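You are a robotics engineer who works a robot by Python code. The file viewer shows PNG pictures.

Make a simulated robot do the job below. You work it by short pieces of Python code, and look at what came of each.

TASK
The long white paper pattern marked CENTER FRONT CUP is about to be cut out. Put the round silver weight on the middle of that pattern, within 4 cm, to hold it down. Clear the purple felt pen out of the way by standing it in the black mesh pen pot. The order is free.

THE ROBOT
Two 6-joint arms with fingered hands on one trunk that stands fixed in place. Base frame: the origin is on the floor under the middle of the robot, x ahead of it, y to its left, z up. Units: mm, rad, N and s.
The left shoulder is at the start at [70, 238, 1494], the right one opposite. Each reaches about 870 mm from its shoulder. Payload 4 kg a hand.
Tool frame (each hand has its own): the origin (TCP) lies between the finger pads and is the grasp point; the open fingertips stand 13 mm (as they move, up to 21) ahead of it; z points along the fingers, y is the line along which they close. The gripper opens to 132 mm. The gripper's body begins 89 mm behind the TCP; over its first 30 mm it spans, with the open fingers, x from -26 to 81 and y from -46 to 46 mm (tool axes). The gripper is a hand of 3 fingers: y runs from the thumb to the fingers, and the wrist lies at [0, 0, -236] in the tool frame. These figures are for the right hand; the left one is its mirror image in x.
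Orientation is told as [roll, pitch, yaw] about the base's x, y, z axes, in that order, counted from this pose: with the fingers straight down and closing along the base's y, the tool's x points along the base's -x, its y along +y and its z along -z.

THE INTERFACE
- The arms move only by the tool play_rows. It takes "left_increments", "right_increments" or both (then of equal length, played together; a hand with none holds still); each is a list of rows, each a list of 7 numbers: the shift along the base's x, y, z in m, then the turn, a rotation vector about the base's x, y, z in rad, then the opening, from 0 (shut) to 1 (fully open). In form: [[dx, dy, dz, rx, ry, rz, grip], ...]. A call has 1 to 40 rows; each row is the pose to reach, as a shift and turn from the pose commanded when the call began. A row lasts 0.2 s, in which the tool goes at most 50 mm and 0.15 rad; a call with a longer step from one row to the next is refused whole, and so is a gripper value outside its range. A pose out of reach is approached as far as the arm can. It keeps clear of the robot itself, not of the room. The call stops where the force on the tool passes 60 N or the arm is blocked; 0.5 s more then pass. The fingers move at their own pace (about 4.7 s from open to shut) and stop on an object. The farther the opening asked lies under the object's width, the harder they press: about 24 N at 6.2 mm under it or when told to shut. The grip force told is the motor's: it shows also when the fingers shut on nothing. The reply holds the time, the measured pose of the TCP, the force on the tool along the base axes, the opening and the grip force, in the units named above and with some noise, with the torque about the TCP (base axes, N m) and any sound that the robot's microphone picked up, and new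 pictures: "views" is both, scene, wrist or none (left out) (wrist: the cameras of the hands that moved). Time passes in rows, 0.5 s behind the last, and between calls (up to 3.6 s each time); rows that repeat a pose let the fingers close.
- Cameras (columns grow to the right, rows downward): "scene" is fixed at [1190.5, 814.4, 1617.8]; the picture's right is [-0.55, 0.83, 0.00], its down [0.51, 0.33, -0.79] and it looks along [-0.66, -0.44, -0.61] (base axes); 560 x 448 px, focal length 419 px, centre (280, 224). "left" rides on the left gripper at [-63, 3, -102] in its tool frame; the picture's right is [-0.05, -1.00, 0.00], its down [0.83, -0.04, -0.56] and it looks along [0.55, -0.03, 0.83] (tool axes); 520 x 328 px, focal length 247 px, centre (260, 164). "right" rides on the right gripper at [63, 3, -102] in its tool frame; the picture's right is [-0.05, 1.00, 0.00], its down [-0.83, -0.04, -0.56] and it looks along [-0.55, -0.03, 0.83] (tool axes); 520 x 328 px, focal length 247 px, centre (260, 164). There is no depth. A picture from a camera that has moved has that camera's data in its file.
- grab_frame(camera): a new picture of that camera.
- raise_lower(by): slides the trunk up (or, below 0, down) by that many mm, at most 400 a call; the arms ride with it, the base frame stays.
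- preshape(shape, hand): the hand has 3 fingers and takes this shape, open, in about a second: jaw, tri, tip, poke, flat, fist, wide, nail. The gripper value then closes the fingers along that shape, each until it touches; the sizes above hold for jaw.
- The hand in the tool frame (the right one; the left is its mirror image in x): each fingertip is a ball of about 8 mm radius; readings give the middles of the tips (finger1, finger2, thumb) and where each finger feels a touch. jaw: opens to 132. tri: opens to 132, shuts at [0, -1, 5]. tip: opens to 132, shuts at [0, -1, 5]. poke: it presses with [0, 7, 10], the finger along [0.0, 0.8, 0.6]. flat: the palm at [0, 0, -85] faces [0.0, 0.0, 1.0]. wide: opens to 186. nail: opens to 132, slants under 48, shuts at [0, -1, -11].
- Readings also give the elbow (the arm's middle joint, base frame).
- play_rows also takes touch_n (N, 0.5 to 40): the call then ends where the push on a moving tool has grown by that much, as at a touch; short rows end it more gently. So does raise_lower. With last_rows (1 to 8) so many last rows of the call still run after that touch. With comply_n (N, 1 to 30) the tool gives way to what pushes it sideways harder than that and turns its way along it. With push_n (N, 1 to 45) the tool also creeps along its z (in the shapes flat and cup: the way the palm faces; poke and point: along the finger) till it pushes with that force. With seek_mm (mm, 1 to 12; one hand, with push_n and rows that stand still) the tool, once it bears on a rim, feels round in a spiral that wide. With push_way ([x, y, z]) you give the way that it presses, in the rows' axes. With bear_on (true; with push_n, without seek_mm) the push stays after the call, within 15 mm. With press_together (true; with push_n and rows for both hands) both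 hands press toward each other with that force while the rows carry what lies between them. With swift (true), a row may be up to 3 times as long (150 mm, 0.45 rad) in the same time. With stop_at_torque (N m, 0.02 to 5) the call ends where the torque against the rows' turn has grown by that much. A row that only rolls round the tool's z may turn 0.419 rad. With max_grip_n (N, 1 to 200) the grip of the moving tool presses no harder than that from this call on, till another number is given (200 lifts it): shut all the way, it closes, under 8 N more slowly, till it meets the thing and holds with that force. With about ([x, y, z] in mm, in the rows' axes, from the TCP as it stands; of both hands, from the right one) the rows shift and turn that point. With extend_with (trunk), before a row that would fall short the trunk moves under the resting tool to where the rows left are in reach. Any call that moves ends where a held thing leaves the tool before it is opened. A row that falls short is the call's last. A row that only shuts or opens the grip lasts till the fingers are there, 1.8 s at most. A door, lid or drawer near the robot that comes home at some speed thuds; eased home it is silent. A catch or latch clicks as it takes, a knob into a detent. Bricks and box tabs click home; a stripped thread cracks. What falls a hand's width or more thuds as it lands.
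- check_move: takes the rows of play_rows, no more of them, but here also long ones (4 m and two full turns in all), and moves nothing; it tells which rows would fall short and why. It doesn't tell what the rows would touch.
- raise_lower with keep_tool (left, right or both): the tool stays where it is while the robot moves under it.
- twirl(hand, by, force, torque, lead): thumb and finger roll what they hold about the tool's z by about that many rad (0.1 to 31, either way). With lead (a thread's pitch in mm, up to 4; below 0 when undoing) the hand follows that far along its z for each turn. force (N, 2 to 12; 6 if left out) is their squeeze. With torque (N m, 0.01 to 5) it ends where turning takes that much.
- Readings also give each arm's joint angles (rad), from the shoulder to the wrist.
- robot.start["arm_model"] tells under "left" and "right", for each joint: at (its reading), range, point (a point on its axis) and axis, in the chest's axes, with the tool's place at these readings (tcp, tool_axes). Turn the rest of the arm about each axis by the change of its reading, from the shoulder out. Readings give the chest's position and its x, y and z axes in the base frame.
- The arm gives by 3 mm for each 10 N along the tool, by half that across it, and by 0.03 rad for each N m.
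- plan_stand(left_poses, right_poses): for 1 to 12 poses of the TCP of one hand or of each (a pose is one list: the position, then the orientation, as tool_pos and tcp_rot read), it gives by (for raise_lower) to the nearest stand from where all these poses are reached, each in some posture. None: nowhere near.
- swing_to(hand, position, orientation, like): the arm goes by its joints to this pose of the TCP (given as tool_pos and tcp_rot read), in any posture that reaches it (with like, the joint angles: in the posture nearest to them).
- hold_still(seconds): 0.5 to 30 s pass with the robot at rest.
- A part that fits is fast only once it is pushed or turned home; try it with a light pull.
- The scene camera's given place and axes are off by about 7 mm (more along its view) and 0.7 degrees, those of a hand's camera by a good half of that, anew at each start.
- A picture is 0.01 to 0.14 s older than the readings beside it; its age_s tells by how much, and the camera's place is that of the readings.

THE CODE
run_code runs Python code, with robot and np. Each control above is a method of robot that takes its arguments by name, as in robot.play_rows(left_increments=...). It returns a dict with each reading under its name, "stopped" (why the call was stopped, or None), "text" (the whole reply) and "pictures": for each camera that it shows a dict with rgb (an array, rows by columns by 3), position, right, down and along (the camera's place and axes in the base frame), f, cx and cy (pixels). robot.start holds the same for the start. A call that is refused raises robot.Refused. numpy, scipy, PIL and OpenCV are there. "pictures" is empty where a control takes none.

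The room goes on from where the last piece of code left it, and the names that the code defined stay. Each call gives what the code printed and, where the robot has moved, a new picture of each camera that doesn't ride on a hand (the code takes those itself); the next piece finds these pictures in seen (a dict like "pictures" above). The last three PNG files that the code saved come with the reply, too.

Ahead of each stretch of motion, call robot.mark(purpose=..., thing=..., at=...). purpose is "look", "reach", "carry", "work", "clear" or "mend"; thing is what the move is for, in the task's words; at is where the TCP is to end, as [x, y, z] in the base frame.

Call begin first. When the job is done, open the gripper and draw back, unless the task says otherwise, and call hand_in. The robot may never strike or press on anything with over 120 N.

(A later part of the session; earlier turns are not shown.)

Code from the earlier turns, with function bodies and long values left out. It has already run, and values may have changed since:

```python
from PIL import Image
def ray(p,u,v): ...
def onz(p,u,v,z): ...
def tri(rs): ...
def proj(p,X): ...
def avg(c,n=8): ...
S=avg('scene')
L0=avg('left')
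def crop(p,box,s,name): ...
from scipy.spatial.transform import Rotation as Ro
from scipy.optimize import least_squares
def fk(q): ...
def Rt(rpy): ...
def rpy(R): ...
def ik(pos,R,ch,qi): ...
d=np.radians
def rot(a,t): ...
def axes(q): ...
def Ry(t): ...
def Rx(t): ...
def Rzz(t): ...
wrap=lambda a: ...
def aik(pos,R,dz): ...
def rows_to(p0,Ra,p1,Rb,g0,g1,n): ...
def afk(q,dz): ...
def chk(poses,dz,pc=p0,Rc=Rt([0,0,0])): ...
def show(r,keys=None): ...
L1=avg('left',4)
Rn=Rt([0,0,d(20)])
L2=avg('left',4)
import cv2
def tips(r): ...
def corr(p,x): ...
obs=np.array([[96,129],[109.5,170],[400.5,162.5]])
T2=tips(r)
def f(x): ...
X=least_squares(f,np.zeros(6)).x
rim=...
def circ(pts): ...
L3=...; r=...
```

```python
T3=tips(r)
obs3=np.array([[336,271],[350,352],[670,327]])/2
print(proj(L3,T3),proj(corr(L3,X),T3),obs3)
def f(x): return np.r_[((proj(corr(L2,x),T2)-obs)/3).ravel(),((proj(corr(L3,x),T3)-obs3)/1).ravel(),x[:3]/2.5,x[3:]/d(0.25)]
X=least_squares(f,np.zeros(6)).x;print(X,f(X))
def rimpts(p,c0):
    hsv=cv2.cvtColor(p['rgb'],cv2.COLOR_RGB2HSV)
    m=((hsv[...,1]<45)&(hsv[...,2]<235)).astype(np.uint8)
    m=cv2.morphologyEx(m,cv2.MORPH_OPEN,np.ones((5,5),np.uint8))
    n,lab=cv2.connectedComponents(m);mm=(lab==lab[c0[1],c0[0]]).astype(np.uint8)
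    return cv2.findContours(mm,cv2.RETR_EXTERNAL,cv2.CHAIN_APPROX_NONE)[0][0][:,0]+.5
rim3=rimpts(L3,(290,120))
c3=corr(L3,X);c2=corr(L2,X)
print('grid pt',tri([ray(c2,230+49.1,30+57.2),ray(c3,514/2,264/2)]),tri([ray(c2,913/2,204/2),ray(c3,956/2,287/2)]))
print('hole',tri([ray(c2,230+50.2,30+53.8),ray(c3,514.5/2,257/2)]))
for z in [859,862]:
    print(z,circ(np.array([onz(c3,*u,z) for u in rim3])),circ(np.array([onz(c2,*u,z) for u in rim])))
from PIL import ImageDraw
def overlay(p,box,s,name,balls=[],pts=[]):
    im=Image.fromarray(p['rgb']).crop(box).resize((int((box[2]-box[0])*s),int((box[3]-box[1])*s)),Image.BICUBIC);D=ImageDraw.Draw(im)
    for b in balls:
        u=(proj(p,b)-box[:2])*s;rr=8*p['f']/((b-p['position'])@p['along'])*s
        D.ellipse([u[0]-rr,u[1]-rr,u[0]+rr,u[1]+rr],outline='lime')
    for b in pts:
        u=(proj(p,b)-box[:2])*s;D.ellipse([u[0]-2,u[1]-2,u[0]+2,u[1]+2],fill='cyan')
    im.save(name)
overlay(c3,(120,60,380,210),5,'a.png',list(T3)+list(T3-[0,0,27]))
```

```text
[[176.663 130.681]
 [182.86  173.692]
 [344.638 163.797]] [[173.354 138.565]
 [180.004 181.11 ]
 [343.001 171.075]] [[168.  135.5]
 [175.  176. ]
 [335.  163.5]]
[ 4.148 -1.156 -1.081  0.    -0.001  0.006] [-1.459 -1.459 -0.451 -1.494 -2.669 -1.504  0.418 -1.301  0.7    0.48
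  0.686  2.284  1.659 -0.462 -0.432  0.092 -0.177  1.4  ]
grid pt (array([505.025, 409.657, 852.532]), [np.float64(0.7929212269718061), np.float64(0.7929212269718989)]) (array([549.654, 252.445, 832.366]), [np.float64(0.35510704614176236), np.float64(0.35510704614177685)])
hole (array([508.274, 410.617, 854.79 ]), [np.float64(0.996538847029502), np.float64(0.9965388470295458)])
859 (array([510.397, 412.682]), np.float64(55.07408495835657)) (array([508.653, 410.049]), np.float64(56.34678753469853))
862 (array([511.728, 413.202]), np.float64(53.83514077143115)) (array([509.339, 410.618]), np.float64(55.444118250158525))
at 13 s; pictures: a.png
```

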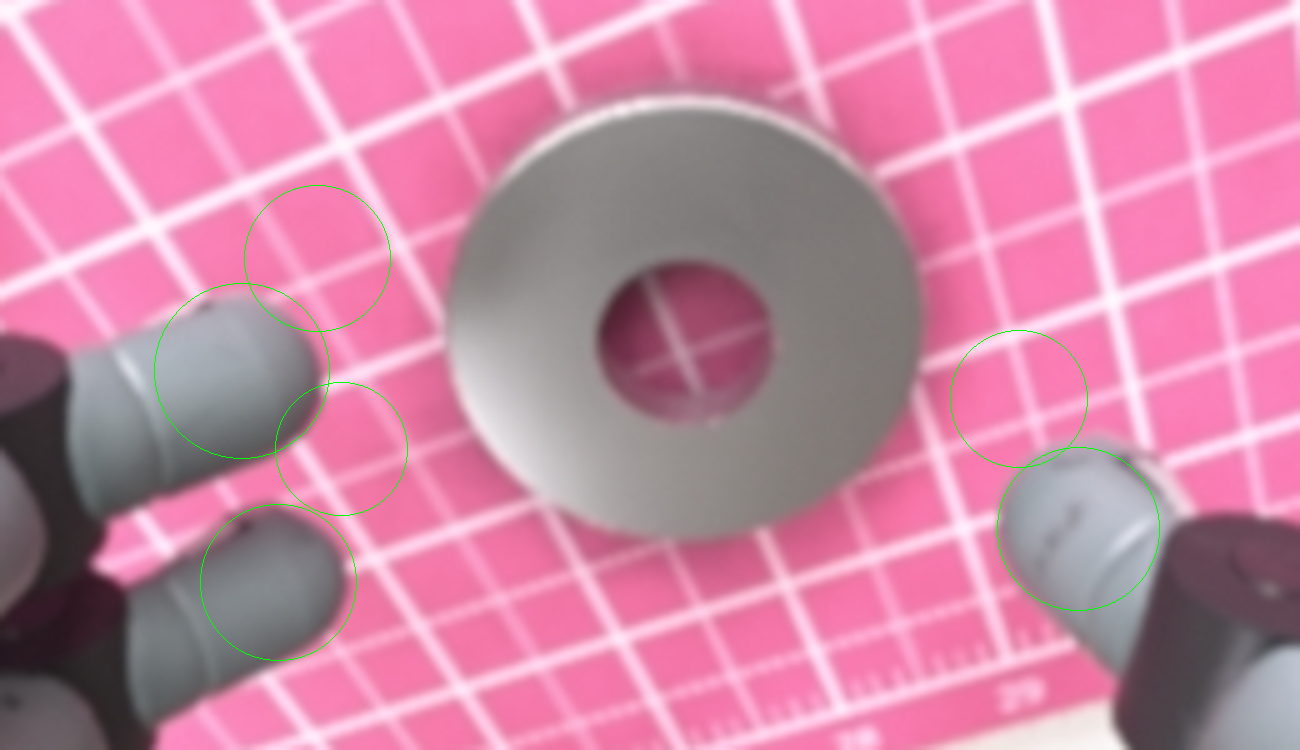

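```python
rows=[[.0023*min(1,i/3),-.0009*min(1,i/3),-z/1000,0,0,0,0.49] for i,z in enumerate([5,10,15,19,22,24,26,28,30,32,34],1)]
r=robot.play_rows(left_increments=rows,touch_n=3);show(r)
L4=avg('left',4);overlay(corr(L4,X),(120,70,380,230),5,'a.png',list(tips(r)))
crop(avg('scene',4),(260,220,350,300),10,'b.png')
```

```text
stopped: stopped in row 10 (left hand): the force on the tool changed by as much as was asked; the commanded pose now lies on the row's line, as far along as the tool got
time_s: 15.3
left_tool_pos: [509.5, 412.9, 863.0]
left_tcp_rot: [-0.001, -0.001, 0.35]
left_wrist_force: [0.3, 0.3, 0.7]
left_ft_torque: [-0.01, -0.02, 0.01]
left_width: 64.4
left_gripper_force: 0.0
left_shape: nail
left_fingertips: [[-12.4, 39.5, -0.1], [11.8, 39.7, 0.1], [0.9, -40.3, -1.0]]
left_touch: [-, -, [-0.7, -44.7, 9.6]]
left_joint angles: [-0.684, 2.557, 0.0, 1.676, -0.639, 0.798, -1.14]
left_elbow: [262.4, 415.1, 1303.6]
left joints allow a turn about the tool's z of: [1.745, -4.014]
trunk travel left (down, up): [-561.0, 379.0]
chest position: [2.9, 0.3, 1114.4]
chest axes: [[1.0, 0.0, -0.0032], [0.0, 1.0, -0.0006], [0.0032, 0.0006, 1.0]]
stopped in row 10 (left hand): the force on the tool changed by as much as was asked; the commanded pose now lies on the row's line, as far along as the tool got
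at 15 s; pictures: scene, a.png, b.png
```

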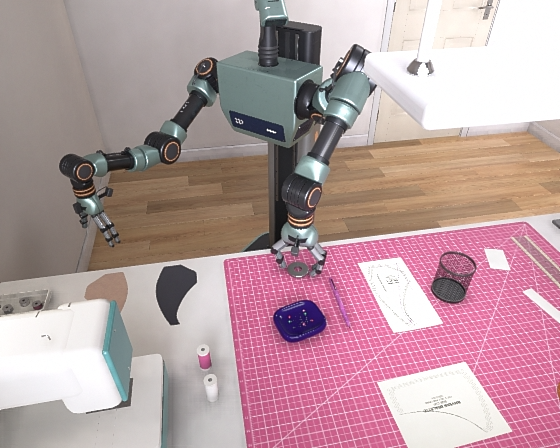

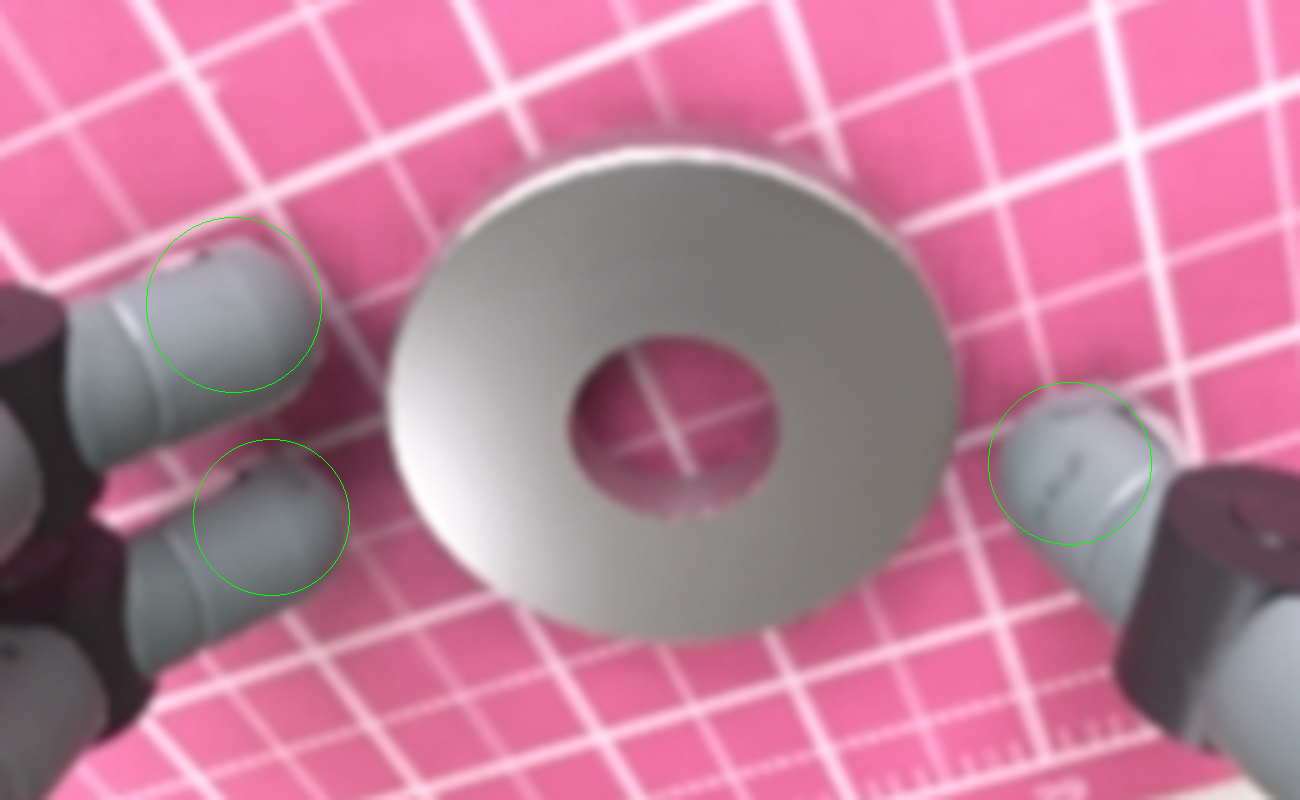

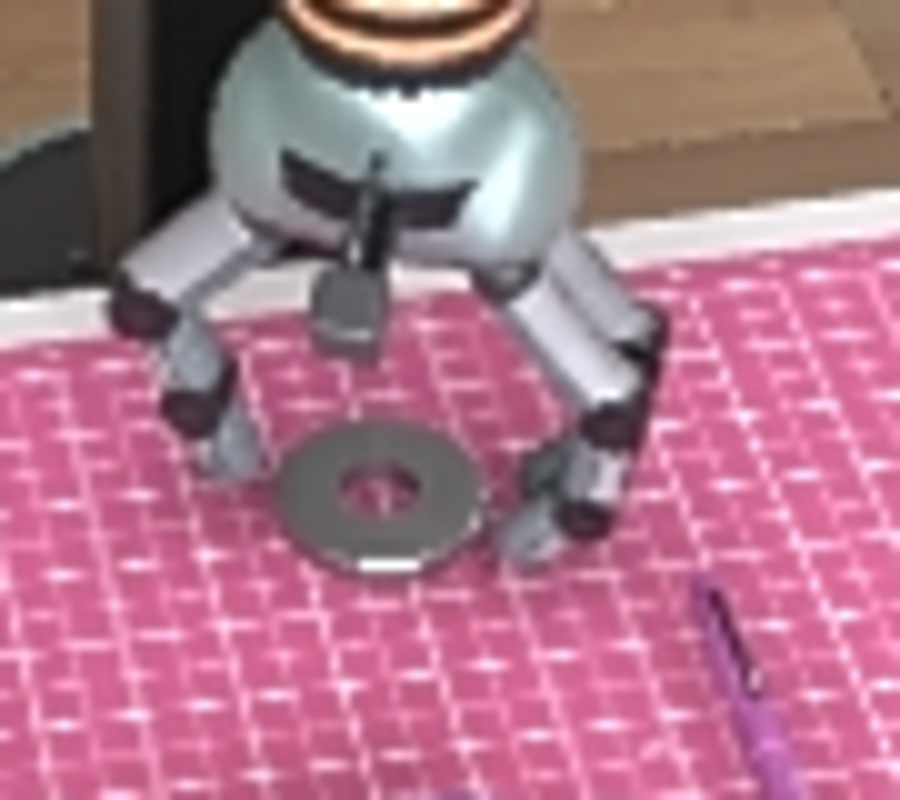

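```python
rows=[[0,0,-.0007,0,0,0,0.49],[0,0,-.0013,0,0,0,0],[0,0,-.0018,0,0,0,0]]+[[0,0,-.0018,0,0,0,0]]*4
r=robot.play_rows(left_increments=rows,push_n=3,max_grip_n=9);show(r)
L5=avg('left',4);overlay(corr(L5,X),(120,70,380,230),5,'a.png',list(tips(r)))
crop(avg('scene',4),(260,220,350,300),10,'b.png')
```

```text
stopped: None
time_s: 19.6
left_tool_pos: [509.1, 414.1, 855.7]
left_tcp_rot: [-0.001, -0.001, 0.35]
left_wrist_force: [-0.3, -0.1, 2.6]
left_mean force: [-0.58, -0.3, 2.34]
left_ft_torque: [0.03, -0.02, 0.0]
left_width: 0.2
left_gripper_force: 8.6
left_shape: nail
left_fingertips: [[-12.3, 2.3, -12.6], [11.6, 2.2, -13.2], [0.2, -5.7, -14.5]]
left_joint angles: [-0.698, 2.553, 0.0, 1.677, -0.646, 0.784, -1.138]
left_elbow: [263.7, 415.9, 1299.6]
left joints allow a turn about the tool's z of: [1.745, -4.014]
trunk travel left (down, up): [-561.0, 379.0]
chest position: [2.8, 0.3, 1114.3]
chest axes: [[1.0, 0.0, -0.0031], [0.0, 1.0, -0.0006], [0.0031, 0.0006, 1.0]]
at 20 s; pictures: scene, a.png, b.png
```

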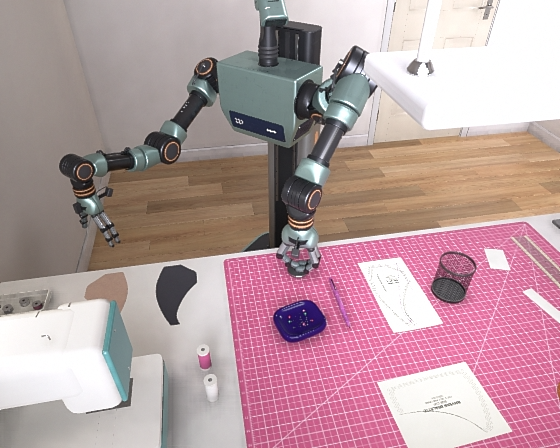

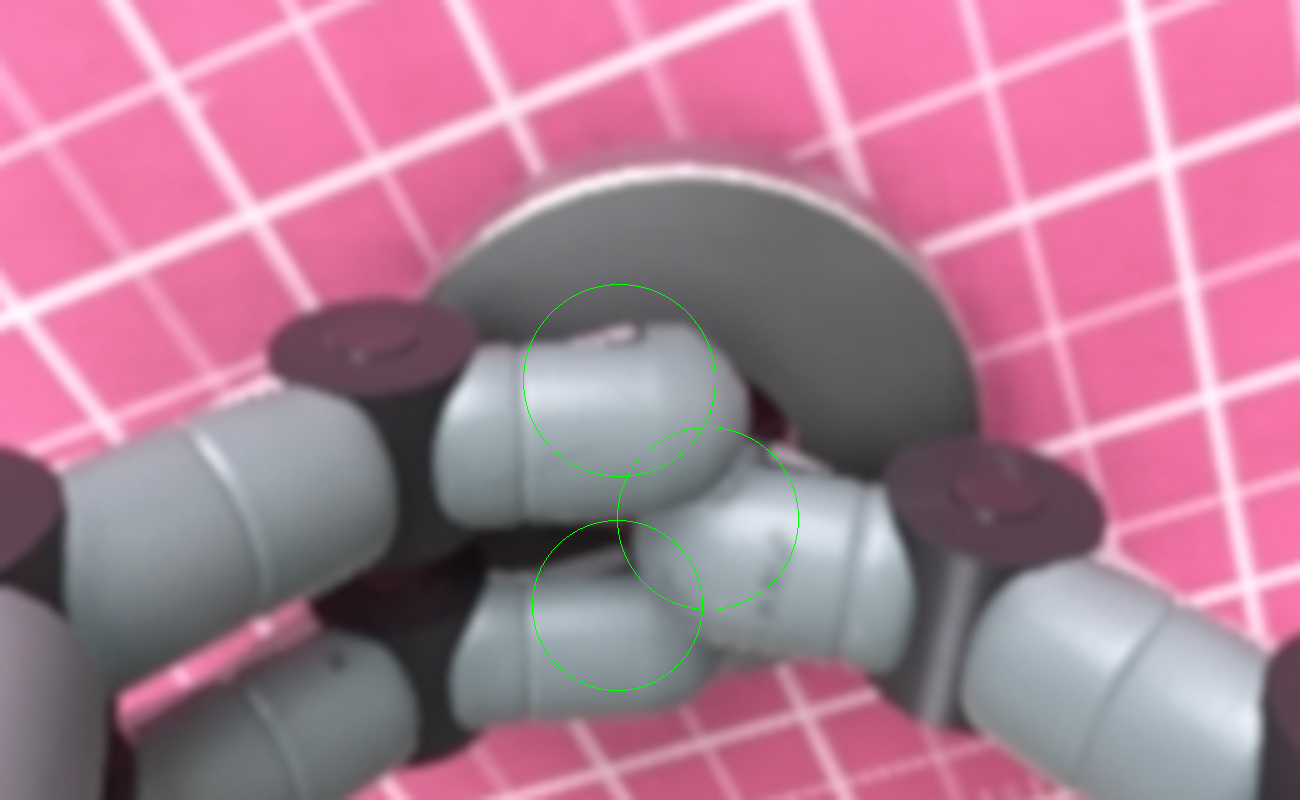

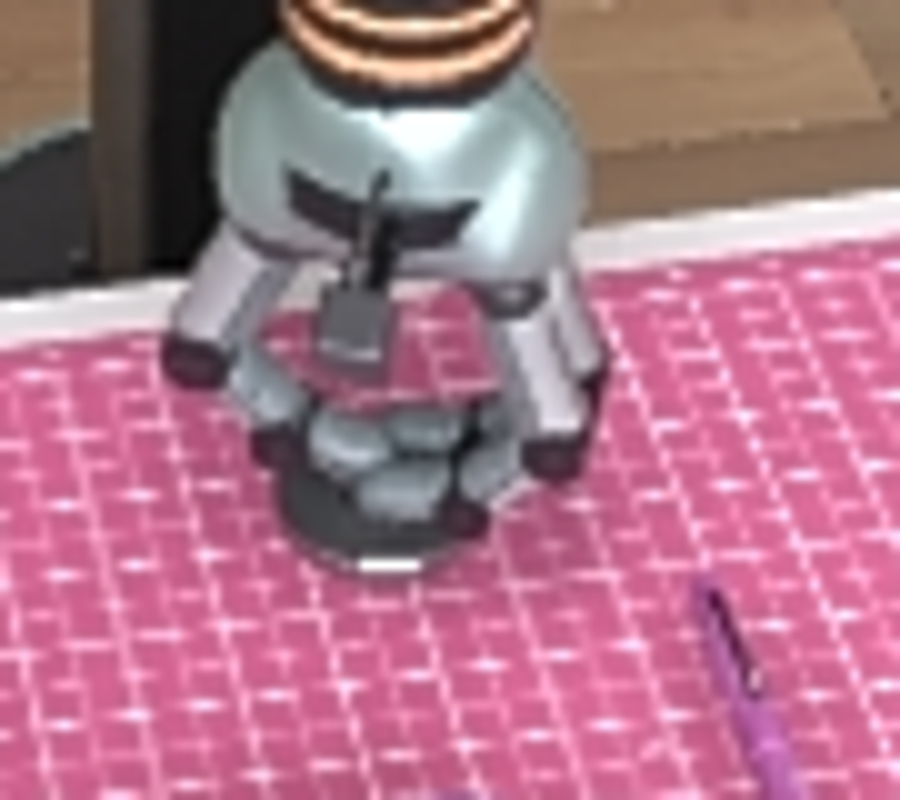

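```python
T5=tips(r)
robot.mark(purpose='mend',thing='round silver weight',at=[510,413,868])
r=robot.play_rows(left_increments=[[0,0,z/1000,0,0,0,0.2] for z in [6,15,25,31]]);show(r)
L6=avg('left',4);T6=tips(r);crop(L6,(100,70,400,230),4,'b.png')
r=robot.preshape(shape='jaw',hand='left');show(r)
r=robot.play_rows(left_increments=[[.0005*s,-.001*s,-.003*s,0,0,0,0.48] for s in np.linspace(0,1,12)[1:]]);show(r)
L7=avg('left',4);T7=tips(r);overlay(corr(L7,X),(100,70,400,230),4,'a.png',list(T7))
```

```text
stopped: None
time_s: 21.4
left_tool_pos: [509.1, 414.3, 886.2]
left_tcp_rot: [-0.001, -0.001, 0.35]
left_wrist_force: [0.1, -0.2, 0.6]
left_ft_torque: [0.04, 0.02, -0.01]
left_width: 26.1
left_gripper_force: 0.1
left_shape: nail
left_fingertips: [[-11.9, 21.2, -10.3], [11.9, 21.2, -10.6], [-0.2, -21.7, -11.7]]
left_joint angles: [-0.627, 2.555, 0.0, 1.679, -0.637, 0.852, -1.141]
left_elbow: [250.6, 416.3, 1310.9]
left joints allow a turn about the tool's z of: [1.745, -4.014]
trunk travel left (down, up): [-561.0, 379.0]
chest position: [3.1, 0.3, 1114.4]
chest axes: [[1.0, 0.0, -0.0033], [0.0, 1.0, -0.0006], [0.0033, 0.0006, 1.0]]
stopped: None
time_s: 22.2
left_tool_pos: [509.0, 414.3, 886.0]
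left_tcp_rot: [-0.001, -0.001, 0.35]
left_wrist_force: [0.0, -1.0, -0.3]
left_ft_torque: [-0.02, -0.04, 0.04]
left_width: 128.3
left_gripper_force: 0.0
left_shape: jaw
left_fingertips: [[-12.0, 69.8, 6.2], [11.2, 69.6, 5.9], [-0.1, -73.9, 5.3]]
left_joint angles: [-0.627, 2.555, 0.0, 1.679, -0.637, 0.852, -1.141]
left_elbow: [250.6, 416.3, 1310.9]
trunk travel left (down, up): [-561.0, 379.0]
chest position: [3.1, 0.4, 1114.4]
chest axes: [[1.0, 0.0, -0.0033], [0.0, 1.0, -0.0007], [0.0033, 0.0007, 1.0]]
stopped: None
time_s: 26.2
left_tool_pos: [509.1, 412.5, 882.9]
left_tcp_rot: [-0.001, -0.001, 0.35]
left_wrist_force: [-0.5, -0.4, 0.5]
left_ft_torque: [0.0, 0.06, -0.02]
left_width: 63.8
left_gripper_force: 0.1
left_shape: jaw
left_fingertips: [[-12.3, 38.8, 4.5], [12.2, 39.7, 5.6], [0.7, -41.9, 4.6]]
left_joint angles: [-0.635, 2.557, 0.0, 1.682, -0.637, 0.841, -1.14]
left_elbow: [251.3, 414.2, 1310.3]
left joints allow a turn about the tool's z of: [0.0, 0.0]
trunk travel left (down, up): [-561.0, 379.0]
chest position: [3.1, 0.4, 1114.4]
chest axes: [[1.0, 0.0, -0.0033], [0.0, 1.0, -0.0007], [0.0033, 0.0007, 1.0]]
at 26 s; pictures: scene, b.png, a.png
```

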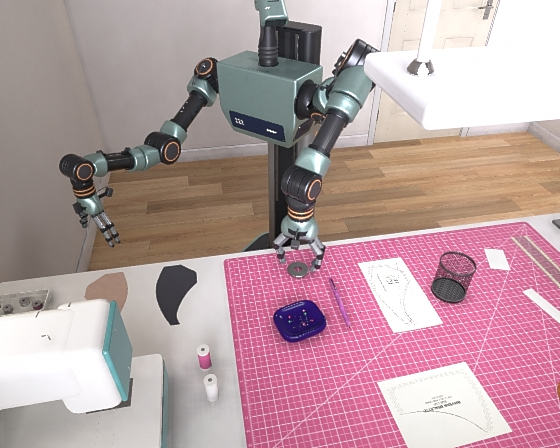

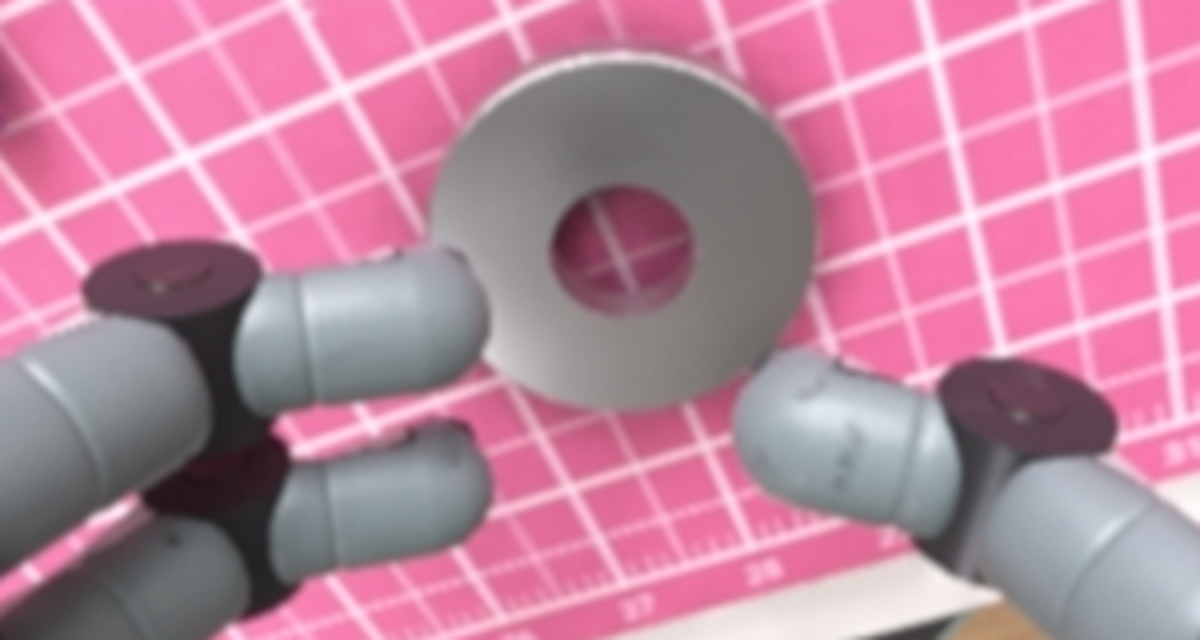

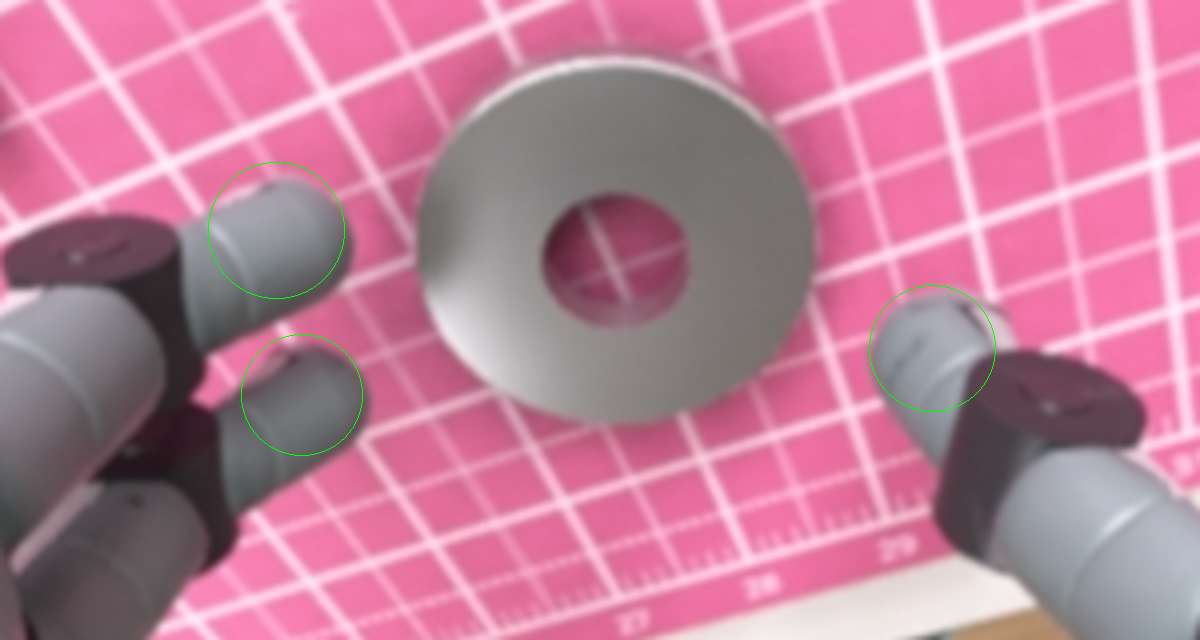

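```python
robot.mark(purpose='reach',thing='round silver weight',at=[510,413,867])
rows=[[.0005,0,-z/1000,0,0,0,0.48] for z in [5,9,12,14,16,18,20]]
r=robot.play_rows(left_increments=rows,touch_n=3);show(r)
if 864<r['left_tool_pos'][2]<871:
    r=robot.play_rows(left_increments=[[0,0,-.0008,0,0,0,0.48]]*2+[[0,0,-.0008,0,0,0,0.35]]*4,push_n=3.5,max_grip_n=7);show(r)
L8=avg('left',4);T8=tips(r);overlay(corr(L8,X),(100,70,400,230),4,'a.png',list(T8))
```

```text
stopped: None
time_s: 28.2
left_tool_pos: [508.4, 413.2, 869.4]
left_tcp_rot: [-0.001, -0.001, 0.35]
left_wrist_force: [0.3, 0.7, -0.3]
left_ft_torque: [0.0, -0.02, -0.03]
left_width: 63.8
left_gripper_force: 0.1
left_shape: jaw
left_fingertips: [[-12.3, 38.8, 4.5], [12.2, 39.7, 5.6], [0.7, -41.9, 4.6]]
left_joint angles: [-0.667, 2.555, 0.0, 1.679, -0.641, 0.812, -1.14]
left_elbow: [257.2, 415.6, 1307.0]
left hand out of reach, approached as far as the arm can: row 5 (row 5: joint 2 at its end (1 is at the shoulder); short by 4.0 mm and 0.0 rad)
left joints allow a turn about the tool's z of: [1.745, -4.014]
trunk travel left (down, up): [-561.0, 379.0]
chest position: [3.1, 0.4, 1114.4]
chest axes: [[1.0, 0.0, -0.0033], [0.0, 1.0, -0.0007], [0.0033, 0.0007, 1.0]]
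stopped: None
time_s: 30.5
left_tool_pos: [508.4, 413.7, 866.8]
left_tcp_rot: [0.001, -0.002, 0.35]
left_wrist_force: [0.5, 0.8, 4.0]
left_mean force: [-0.13, 0.67, 3.24]
left_ft_torque: [0.07, -0.02, -0.04]
left_width: 47.1
left_gripper_force: 4.1
left_shape: jaw
left_fingertips: [[-12.2, 32.5, 5.8], [11.9, 31.7, 4.7], [0.1, -31.1, 3.9]]
left_touch: [[-9.8, 29.5, 9.3], [9.2, 24.6, 5.9], [-3.0, -24.4, 6.1]]
left_joint angles: [-0.672, 2.553, 0.0, 1.679, -0.646, 0.808, -1.136]
left_elbow: [258.8, 414.5, 1307.8]
left joints allow a turn about the tool's z of: [1.745, -4.014]
trunk travel left (down, up): [-561.0, 379.0]
chest position: [2.6, 0.2, 1114.4]
chest axes: [[1.0, 0.0, -0.0029], [-0.0001, 1.0, -0.0005], [0.0029, 0.0005, 1.0]]
at 30 s; pictures: scene, a.png
```

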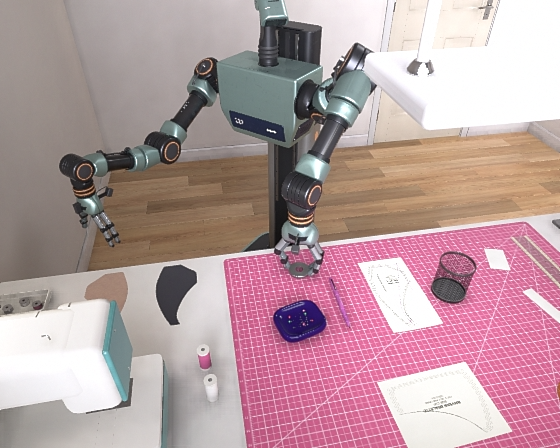

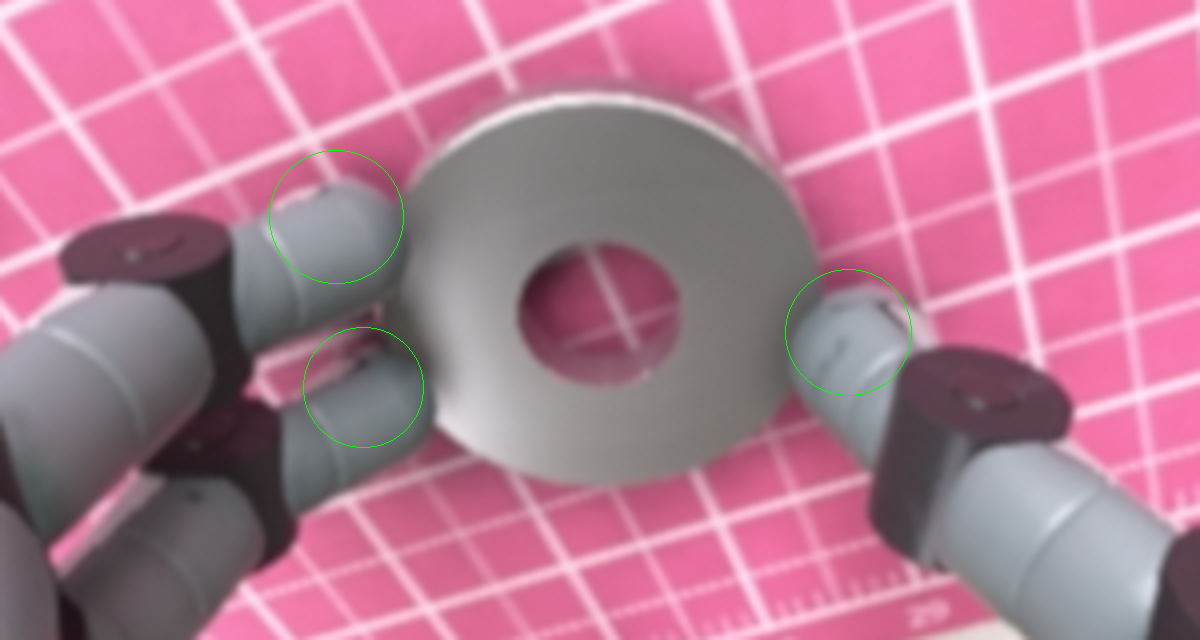

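```python
robot.mark(purpose='carry',thing='round silver weight',at=[432,658,867])
rows=[[0,0,0,0,0,0,0.3]]*2+[[-.0003*i,.001*i,z/1000,0,0,0,0.3] for i,z in enumerate([4,11,18,24],1)]
r=robot.play_rows(left_increments=rows,max_grip_n=8);show(r)
L9=avg('left',4);T9=tips(r);crop(L9,(0,0,520,328),2,'a.png')
crop(avg('scene',4),(260,220,350,300),10,'b.png')
cs=np.array([onz(S,*q,855) for q in [(358,263.25),(400.5,257.25),(443,323.25),(394,332.75)]])
print(cs,cs.mean(0))
X=np.array([2.8,-2.6,0,0.001,0,0.003])
print(onz(corr(L1,X),198,85,855),onz(corr(L0,X),1131/5,226/5,855),onz(corr(L0,X),861/5,516/5,855))
```

```text
stopped: stopped in row 6 (left hand): the held thing left the tool; the commanded pose is now the measured one
time_s: 32.1
left_tool_pos: [505.9, 417.0, 887.1]
left_tcp_rot: [-0.001, -0.001, 0.35]
left_wrist_force: [-0.4, -0.1, 0.3]
left_ft_torque: [0.0, 0.0, -0.04]
left_width: 39.3
left_gripper_force: 0.1
left_shape: jaw
left_fingertips: [[-11.5, 28.3, 4.5], [11.9, 27.4, 4.8], [-0.3, -28.8, 4.1]]
left_joint angles: [-0.616, 2.536, 0.0, 1.682, -0.658, 0.86, -1.138]
left_elbow: [249.3, 418.9, 1314.8]
left joints allow a turn about the tool's z of: [1.745, -4.014]
trunk travel left (down, up): [-561.0, 379.0]
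chest position: [2.9, 0.3, 1114.4]
chest axes: [[1.0, 0.0, -0.0031], [0.0, 1.0, -0.0007], [0.0031, 0.0007, 1.0]]
stopped in row 6 (left hand): the held thing left the tool; the commanded pose is now the measured one
[[387.888 534.702 855.   ]
 [302.541 620.831 855.   ]
 [465.224 782.934 855.   ]
 [552.374 699.213 855.   ]] [427.007 659.42  855.   ]
[395.503 528.782 855.   ] [396.269 530.584 855.   ] [309.35 617.16 855.  ]
at 32 s; pictures: scene, a.png, b.png
```

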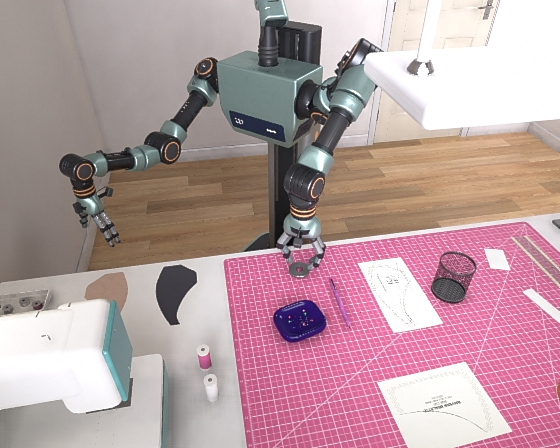

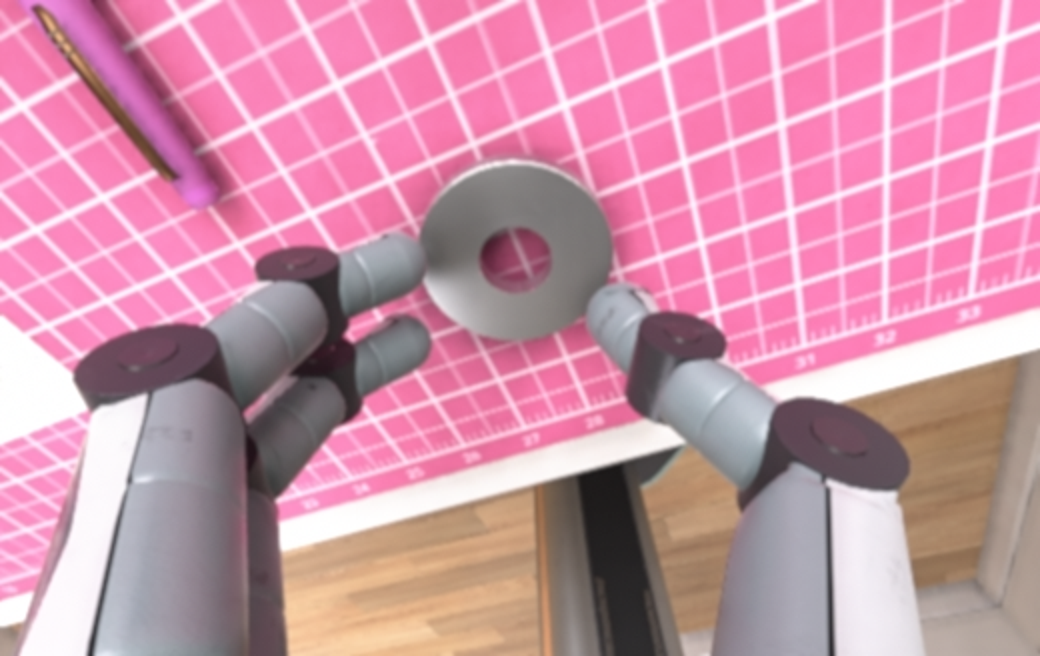

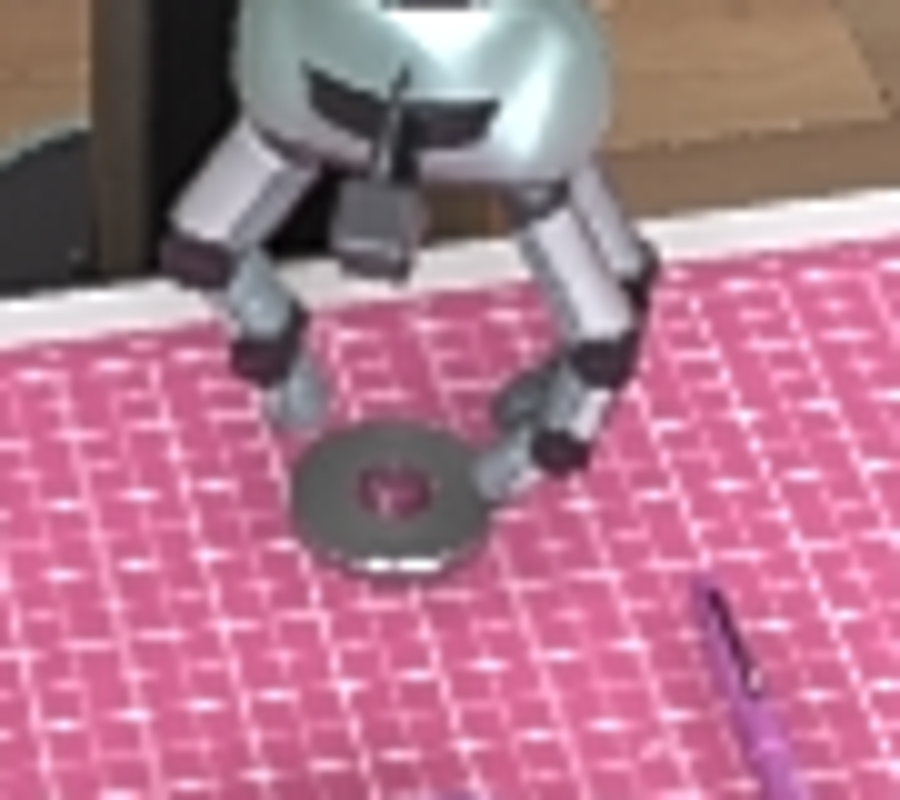

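```python
def enh(p,box,s):
    a=np.array(Image.fromarray(p['rgb']).crop(box).resize((int((box[2]-box[0])*s),int((box[3]-box[1])*s)),Image.LANCZOS)).astype(float)
    b=cv2.GaussianBlur(a,(0,0),s*1.2);return Image.fromarray(np.clip(a+1.0*(a-b),0,255).astype(np.uint8))
enh(L6,(115,115,235,225),10).save('a.png')
enh(L6,(275,145,385,225),10).save('b.png')
enh(L9,(120,105,230,215),10).save('c.png')
```

```text
at 32 s; pictures: a.png, b.png, c.png
```

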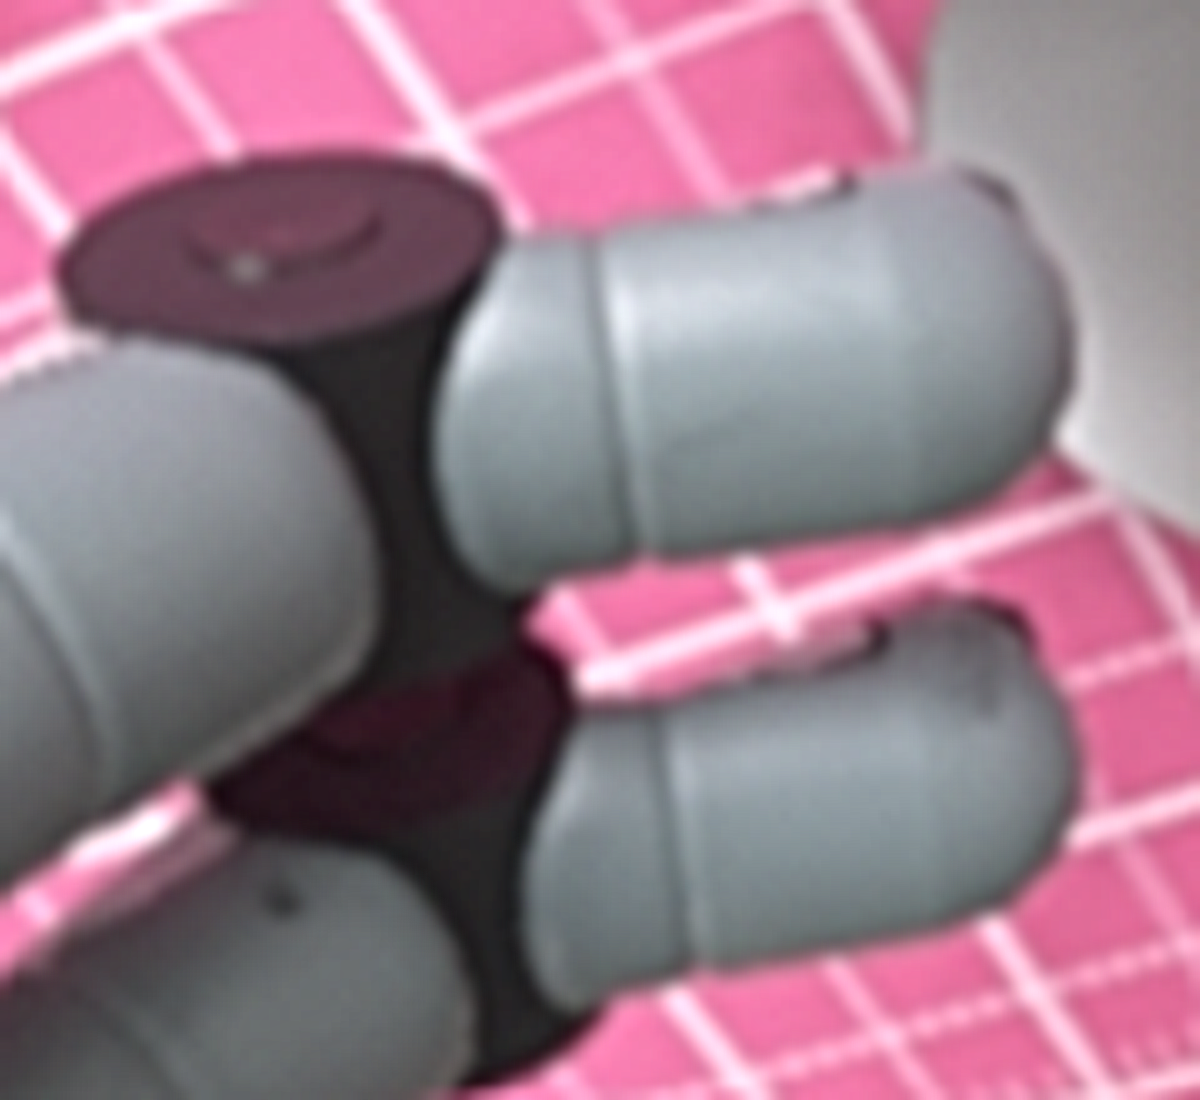

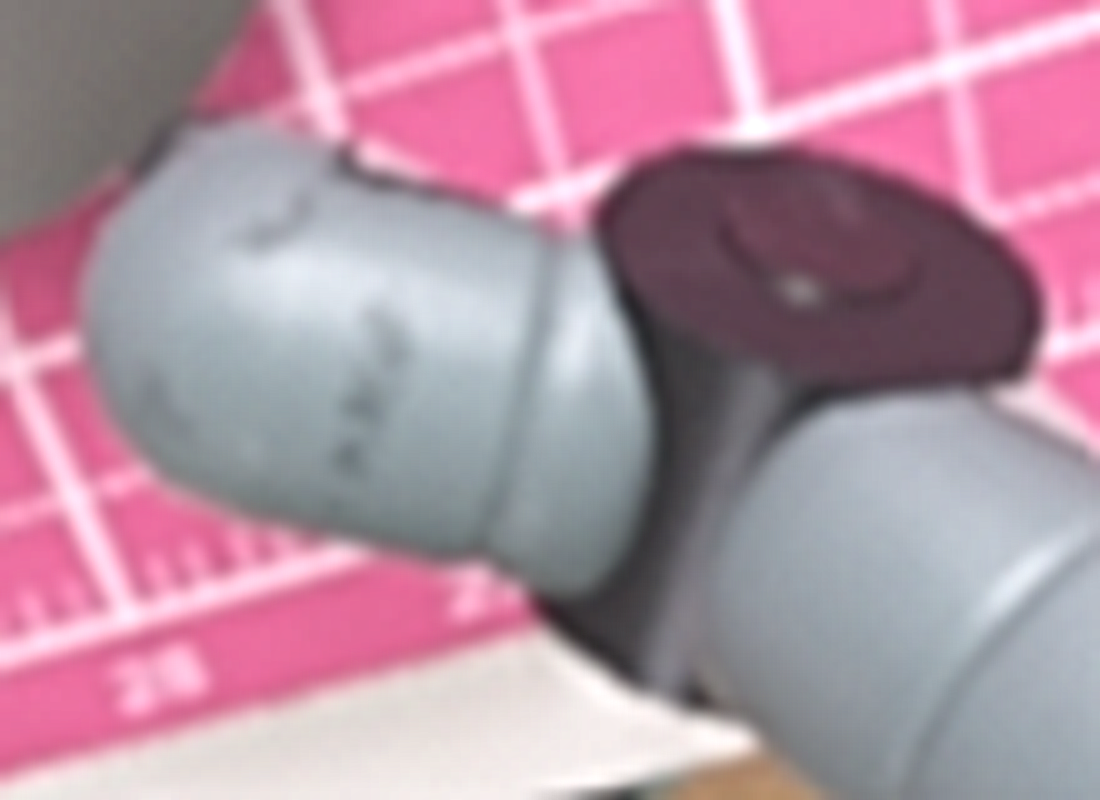

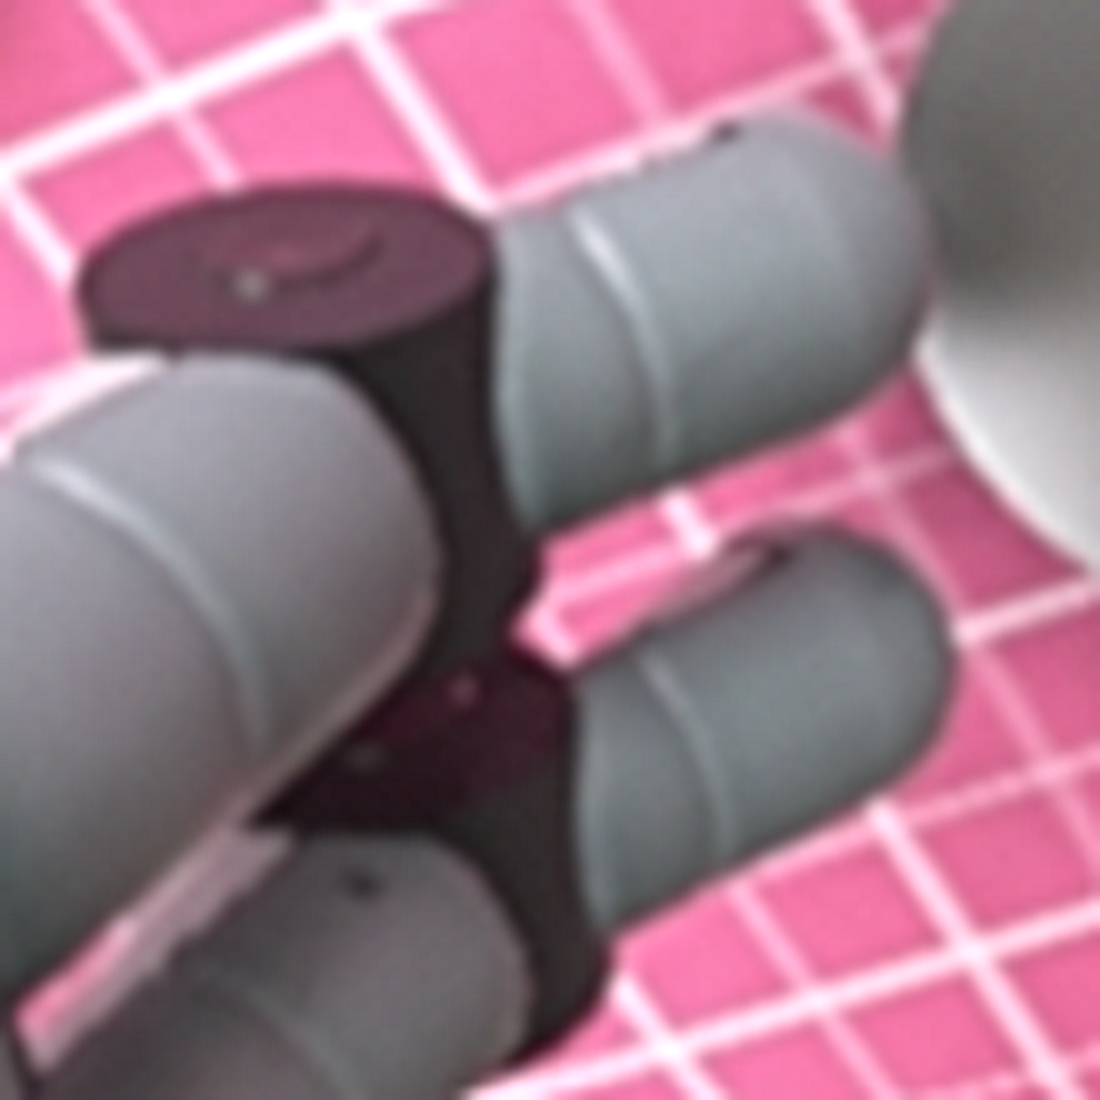

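```python
Rtool=Rt(r['left_tcp_rot']);ptool=np.array(r['left_tool_pos'])
CT=dict(L9);CT['position']=Rtool.T@(L9['position']-ptool)
for k in ['right','down','along']: CT[k]=Rtool.T@L9[k]
print(CT['position'])
def two(u1,u2,o,x=X):
    c=corr(CT,x);a=ray(c,*(np.array(u1)/10+o));b=ray(c,*(np.array(u2)/10+o));return tri([a,(b[0]-[24,0,0],b[1])])
for n,a,b in [('cap',(283,250),(390,742)),('nail',(1000,185),(1015,612)),('ball',(900,355),(925,785)),('notch',(842,183),(875,638))]:
    print('nail26',n,two(a,b,[115,115]))
for n,a,b in [('cap',(287,265),(400,735)),('ball',(768,272),(810,668)),('notch',(725,132),(772,553))]:
    print('jaw39',n,two(a,b,[120,105]))
def onx(u,v,x):
    o,dd=ray(corr(CT,X),u,v);return o+dd*(x-o[0])/dd[0]
for n,u in [('open',(68.5,136)),('nail64',(111,136.5)),('nail26',(143.3,140)),('jaw39',(148.7,131.5)),('jaw64',(123,133)),('jaw47grip',(136.5,132.3))]:
    print(n,onx(*u,-21))
print([onx(215,133.5,x) for x in (-15,-16,-17,-18)])
```

```text
[ -61.895    3.529 -102.942]
nail26 cap (array([-17.651,  43.238, -18.49 ]), [np.float64(0.22784539182042862), np.float64(0.22784539182040855)])
nail26 nail (array([-12.81 ,  19.032,  -0.99 ]), [np.float64(0.24997663913080354), np.float64(0.24997663913079038)])
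nail26 ball (array([ -9.309,  22.094, -10.43 ]), [np.float64(0.2941242106597703), np.float64(0.2941242106597657)])
nail26 notch (array([-16.013,  24.5  ,  -7.723]), [np.float64(0.26740360810400104), np.float64(0.2674036081040005)])
jaw39 cap (array([-17.434,  43.72 , -10.706]), [np.float64(0.1704249780935519), np.float64(0.17042497809357263)])
jaw39 ball (array([-8.279, 29.364,  8.46 ]), [np.float64(0.02430425107777196), np.float64(0.02430425107777605)])
jaw39 notch (array([-15.389,  30.863,   8.94 ]), [np.float64(0.01140595059906094), np.float64(0.011405950599071357)])
open [-21.     66.247 -23.782]
nail64 [-21.     51.986 -22.827]
nail26 [-21.     39.995 -24.375]
jaw39 [-21.     40.591 -17.702]
jaw64 [-21.     49.153 -19.781]
jaw47grip [-21.     44.672 -18.77 ]
[array([-15.   ,  18.019,  -5.244]), array([-16.   ,  17.67 ,  -7.201]), array([-17.   ,  17.321,  -9.157]), array([-18.   ,  16.972, -11.113])]
at 32 s; pictures: none, as the robot has not moved
```

```python
from scipy.ndimage import map_coordinates, gaussian_filter
c2=corr(L2,X);zm=854.
A=onz(c2,498/2,340/2,zm);B=onz(c2,986/2,180/2,zm)
eu=(B-A)/np.linalg.norm(B-A);ev=np.array([-eu[1],eu[0],0]);print(A,eu,ev)
G0=onz(c2,230+30.0,30+6.0,zm) # a major crossing
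def gridfit(p,rng_u=(-14,10),rng_v=(-3,14),ws=(4,3,2,2),step=.125):
    g=gaussian_filter(p['rgb'][...,1].astype(float),0.6);rr=gaussian_filter(p['rgb'][...,0].astype(float),0.6)
    Pn=[];Nn=[]
    for i in range(*rng_u):
        for t in np.arange(rng_v[0],rng_v[1],.5):
            for o in (.17,.25,.33): Pn.append(G0+25.4*(i*eu+(t+o)*ev));Nn.append(eu)
    for j in range(*rng_v):
        for t in np.arange(rng_u[0],rng_u[1],.5):
            for o in (.17,.25,.33): Pn.append(G0+25.4*((t+o)*eu+j*ev));Nn.append(ev)
    Pn=np.array(Pn);Nn=np.array(Nn);c=p;H,W=g.shape
    for w in ws:
        s=np.linspace(-w-1,w+1,41)
        Q=Pn[:,None]+s[None,:,None]*Nn[:,None]
        uv=proj(c,Q.reshape(-1,3)).reshape(len(Pn),len(s),2)
        ok=((Pn-c['position'])@c['along']>20)&(uv[...,0].min(1)>2)&(uv[...,0].max(1)<W-2)&(uv[...,1].min(1)>2)&(uv[...,1].max(1)<H-2)
        I=map_coordinates(g,[uv[...,1]-.5,uv[...,0]-.5],order=3,mode='nearest');Rr=map_coordinates(rr,[uv[...,1]-.5,uv[...,0]-.5],order=1,mode='nearest')
        k=I.argmax(1);pk=I.max(1)
        ok&=(k>3)&(k<37)&(pk-np.maximum(I[:,0],I[:,-1])>15)&((Rr-I)[:,0]>70)&((Rr-I)[:,-1]>70)
        U=uv[np.arange(len(k)),k][ok]
        def f(x):
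            cc=corr(c,x);D=cc['along']+np.outer((U[:,0]-cc['cx'])/cc['f'],cc['right'])+np.outer((U[:,1]-cc['cy'])/cc['f'],cc['down'])
            Y=cc['position']+D*((zm-cc['position'][2])/D[:,2])[:,None]
            return ((Y-Pn[ok])*Nn[ok]).sum(1)
        so=least_squares(f,np.zeros(6),loss='cauchy',f_scale=.5,x_scale=[1,1,1,.005,.005,.005]);c=corr(c,so.x)
    return c,ok.sum(),np.median(abs(so.fun))
GF={}
for n,p in dict(L2=L2,L3=L3,L4=L4,L6=L6,L7=L7,L8=L8,L9=L9,L1=L1,L0=L0).items():
    c0=corr(p,X);c,k,e=gridfit(c0,(-8,8),(-3,8));GF[n]=c
    C0=np.array([c0['right'],c0['down'],c0['along']]);C1=np.array([c['right'],c['down'],c['along']])
    print(n,k,round(e,2),c['position']-c0['position'],np.degrees(Ro.from_matrix(C1.T@C0).as_rotvec()))
def rect(c,cen,z,half=40,s=6):
    a=np.arange(-half,half,1/s)+.5/s;uu,vv=np.meshgrid(a,a)
    Q=np.stack([cen[0]-vv,cen[1]-uu,np.full_like(uu,z)],-1);uv=proj(c,Q.reshape(-1,3)).reshape(*uu.shape,2).astype(np.float32)
    return cv2.remap(c['rgb'],uv[...,0]-.5,uv[...,1]-.5,cv2.INTER_CUBIC)
Image.fromarray(np.vstack([np.hstack([rect(GF[n],[510,413],860) for n in row]) for row in [['L2','L3','L4'],['L7','L8','L9']]])).save('a.png')
```

```text
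[424.636 403.895 854.   ] [ 0.7   -0.715  0.   ] [0.715 0.7   0.   ]
L2 531 0.0 [-0.971  0.07  -0.879] [-0.043 -0.259 -0.301]
L3 385 0.0 [-1.674 -1.087  1.679] [-0.165 -0.229 -0.266]
L4 289 0.01 [-1.168 -0.195  0.481] [-0.207 -0.35  -0.206]
L6 340 0.0 [-0.678 -0.513  0.022] [-0.092 -0.278 -0.362]
L7 361 0.01 [-1.396 -0.002  1.035] [-0.185 -0.24  -0.211]
L8 311 0.01 [-0.428  0.678  0.398] [-0.21  -0.328 -0.249]
L9 367 0.0 [ 0.142 -0.058  0.767] [-0.272 -0.279 -0.236]
L1 187 0.01 [ 0.362  2.353 -0.179] [-0.194 -0.216 -0.329]
L0 181 0.02 [ 0.199  1.325 -0.885] [-0.186 -0.13  -0.255]
at 32 s; pictures: a.png
```

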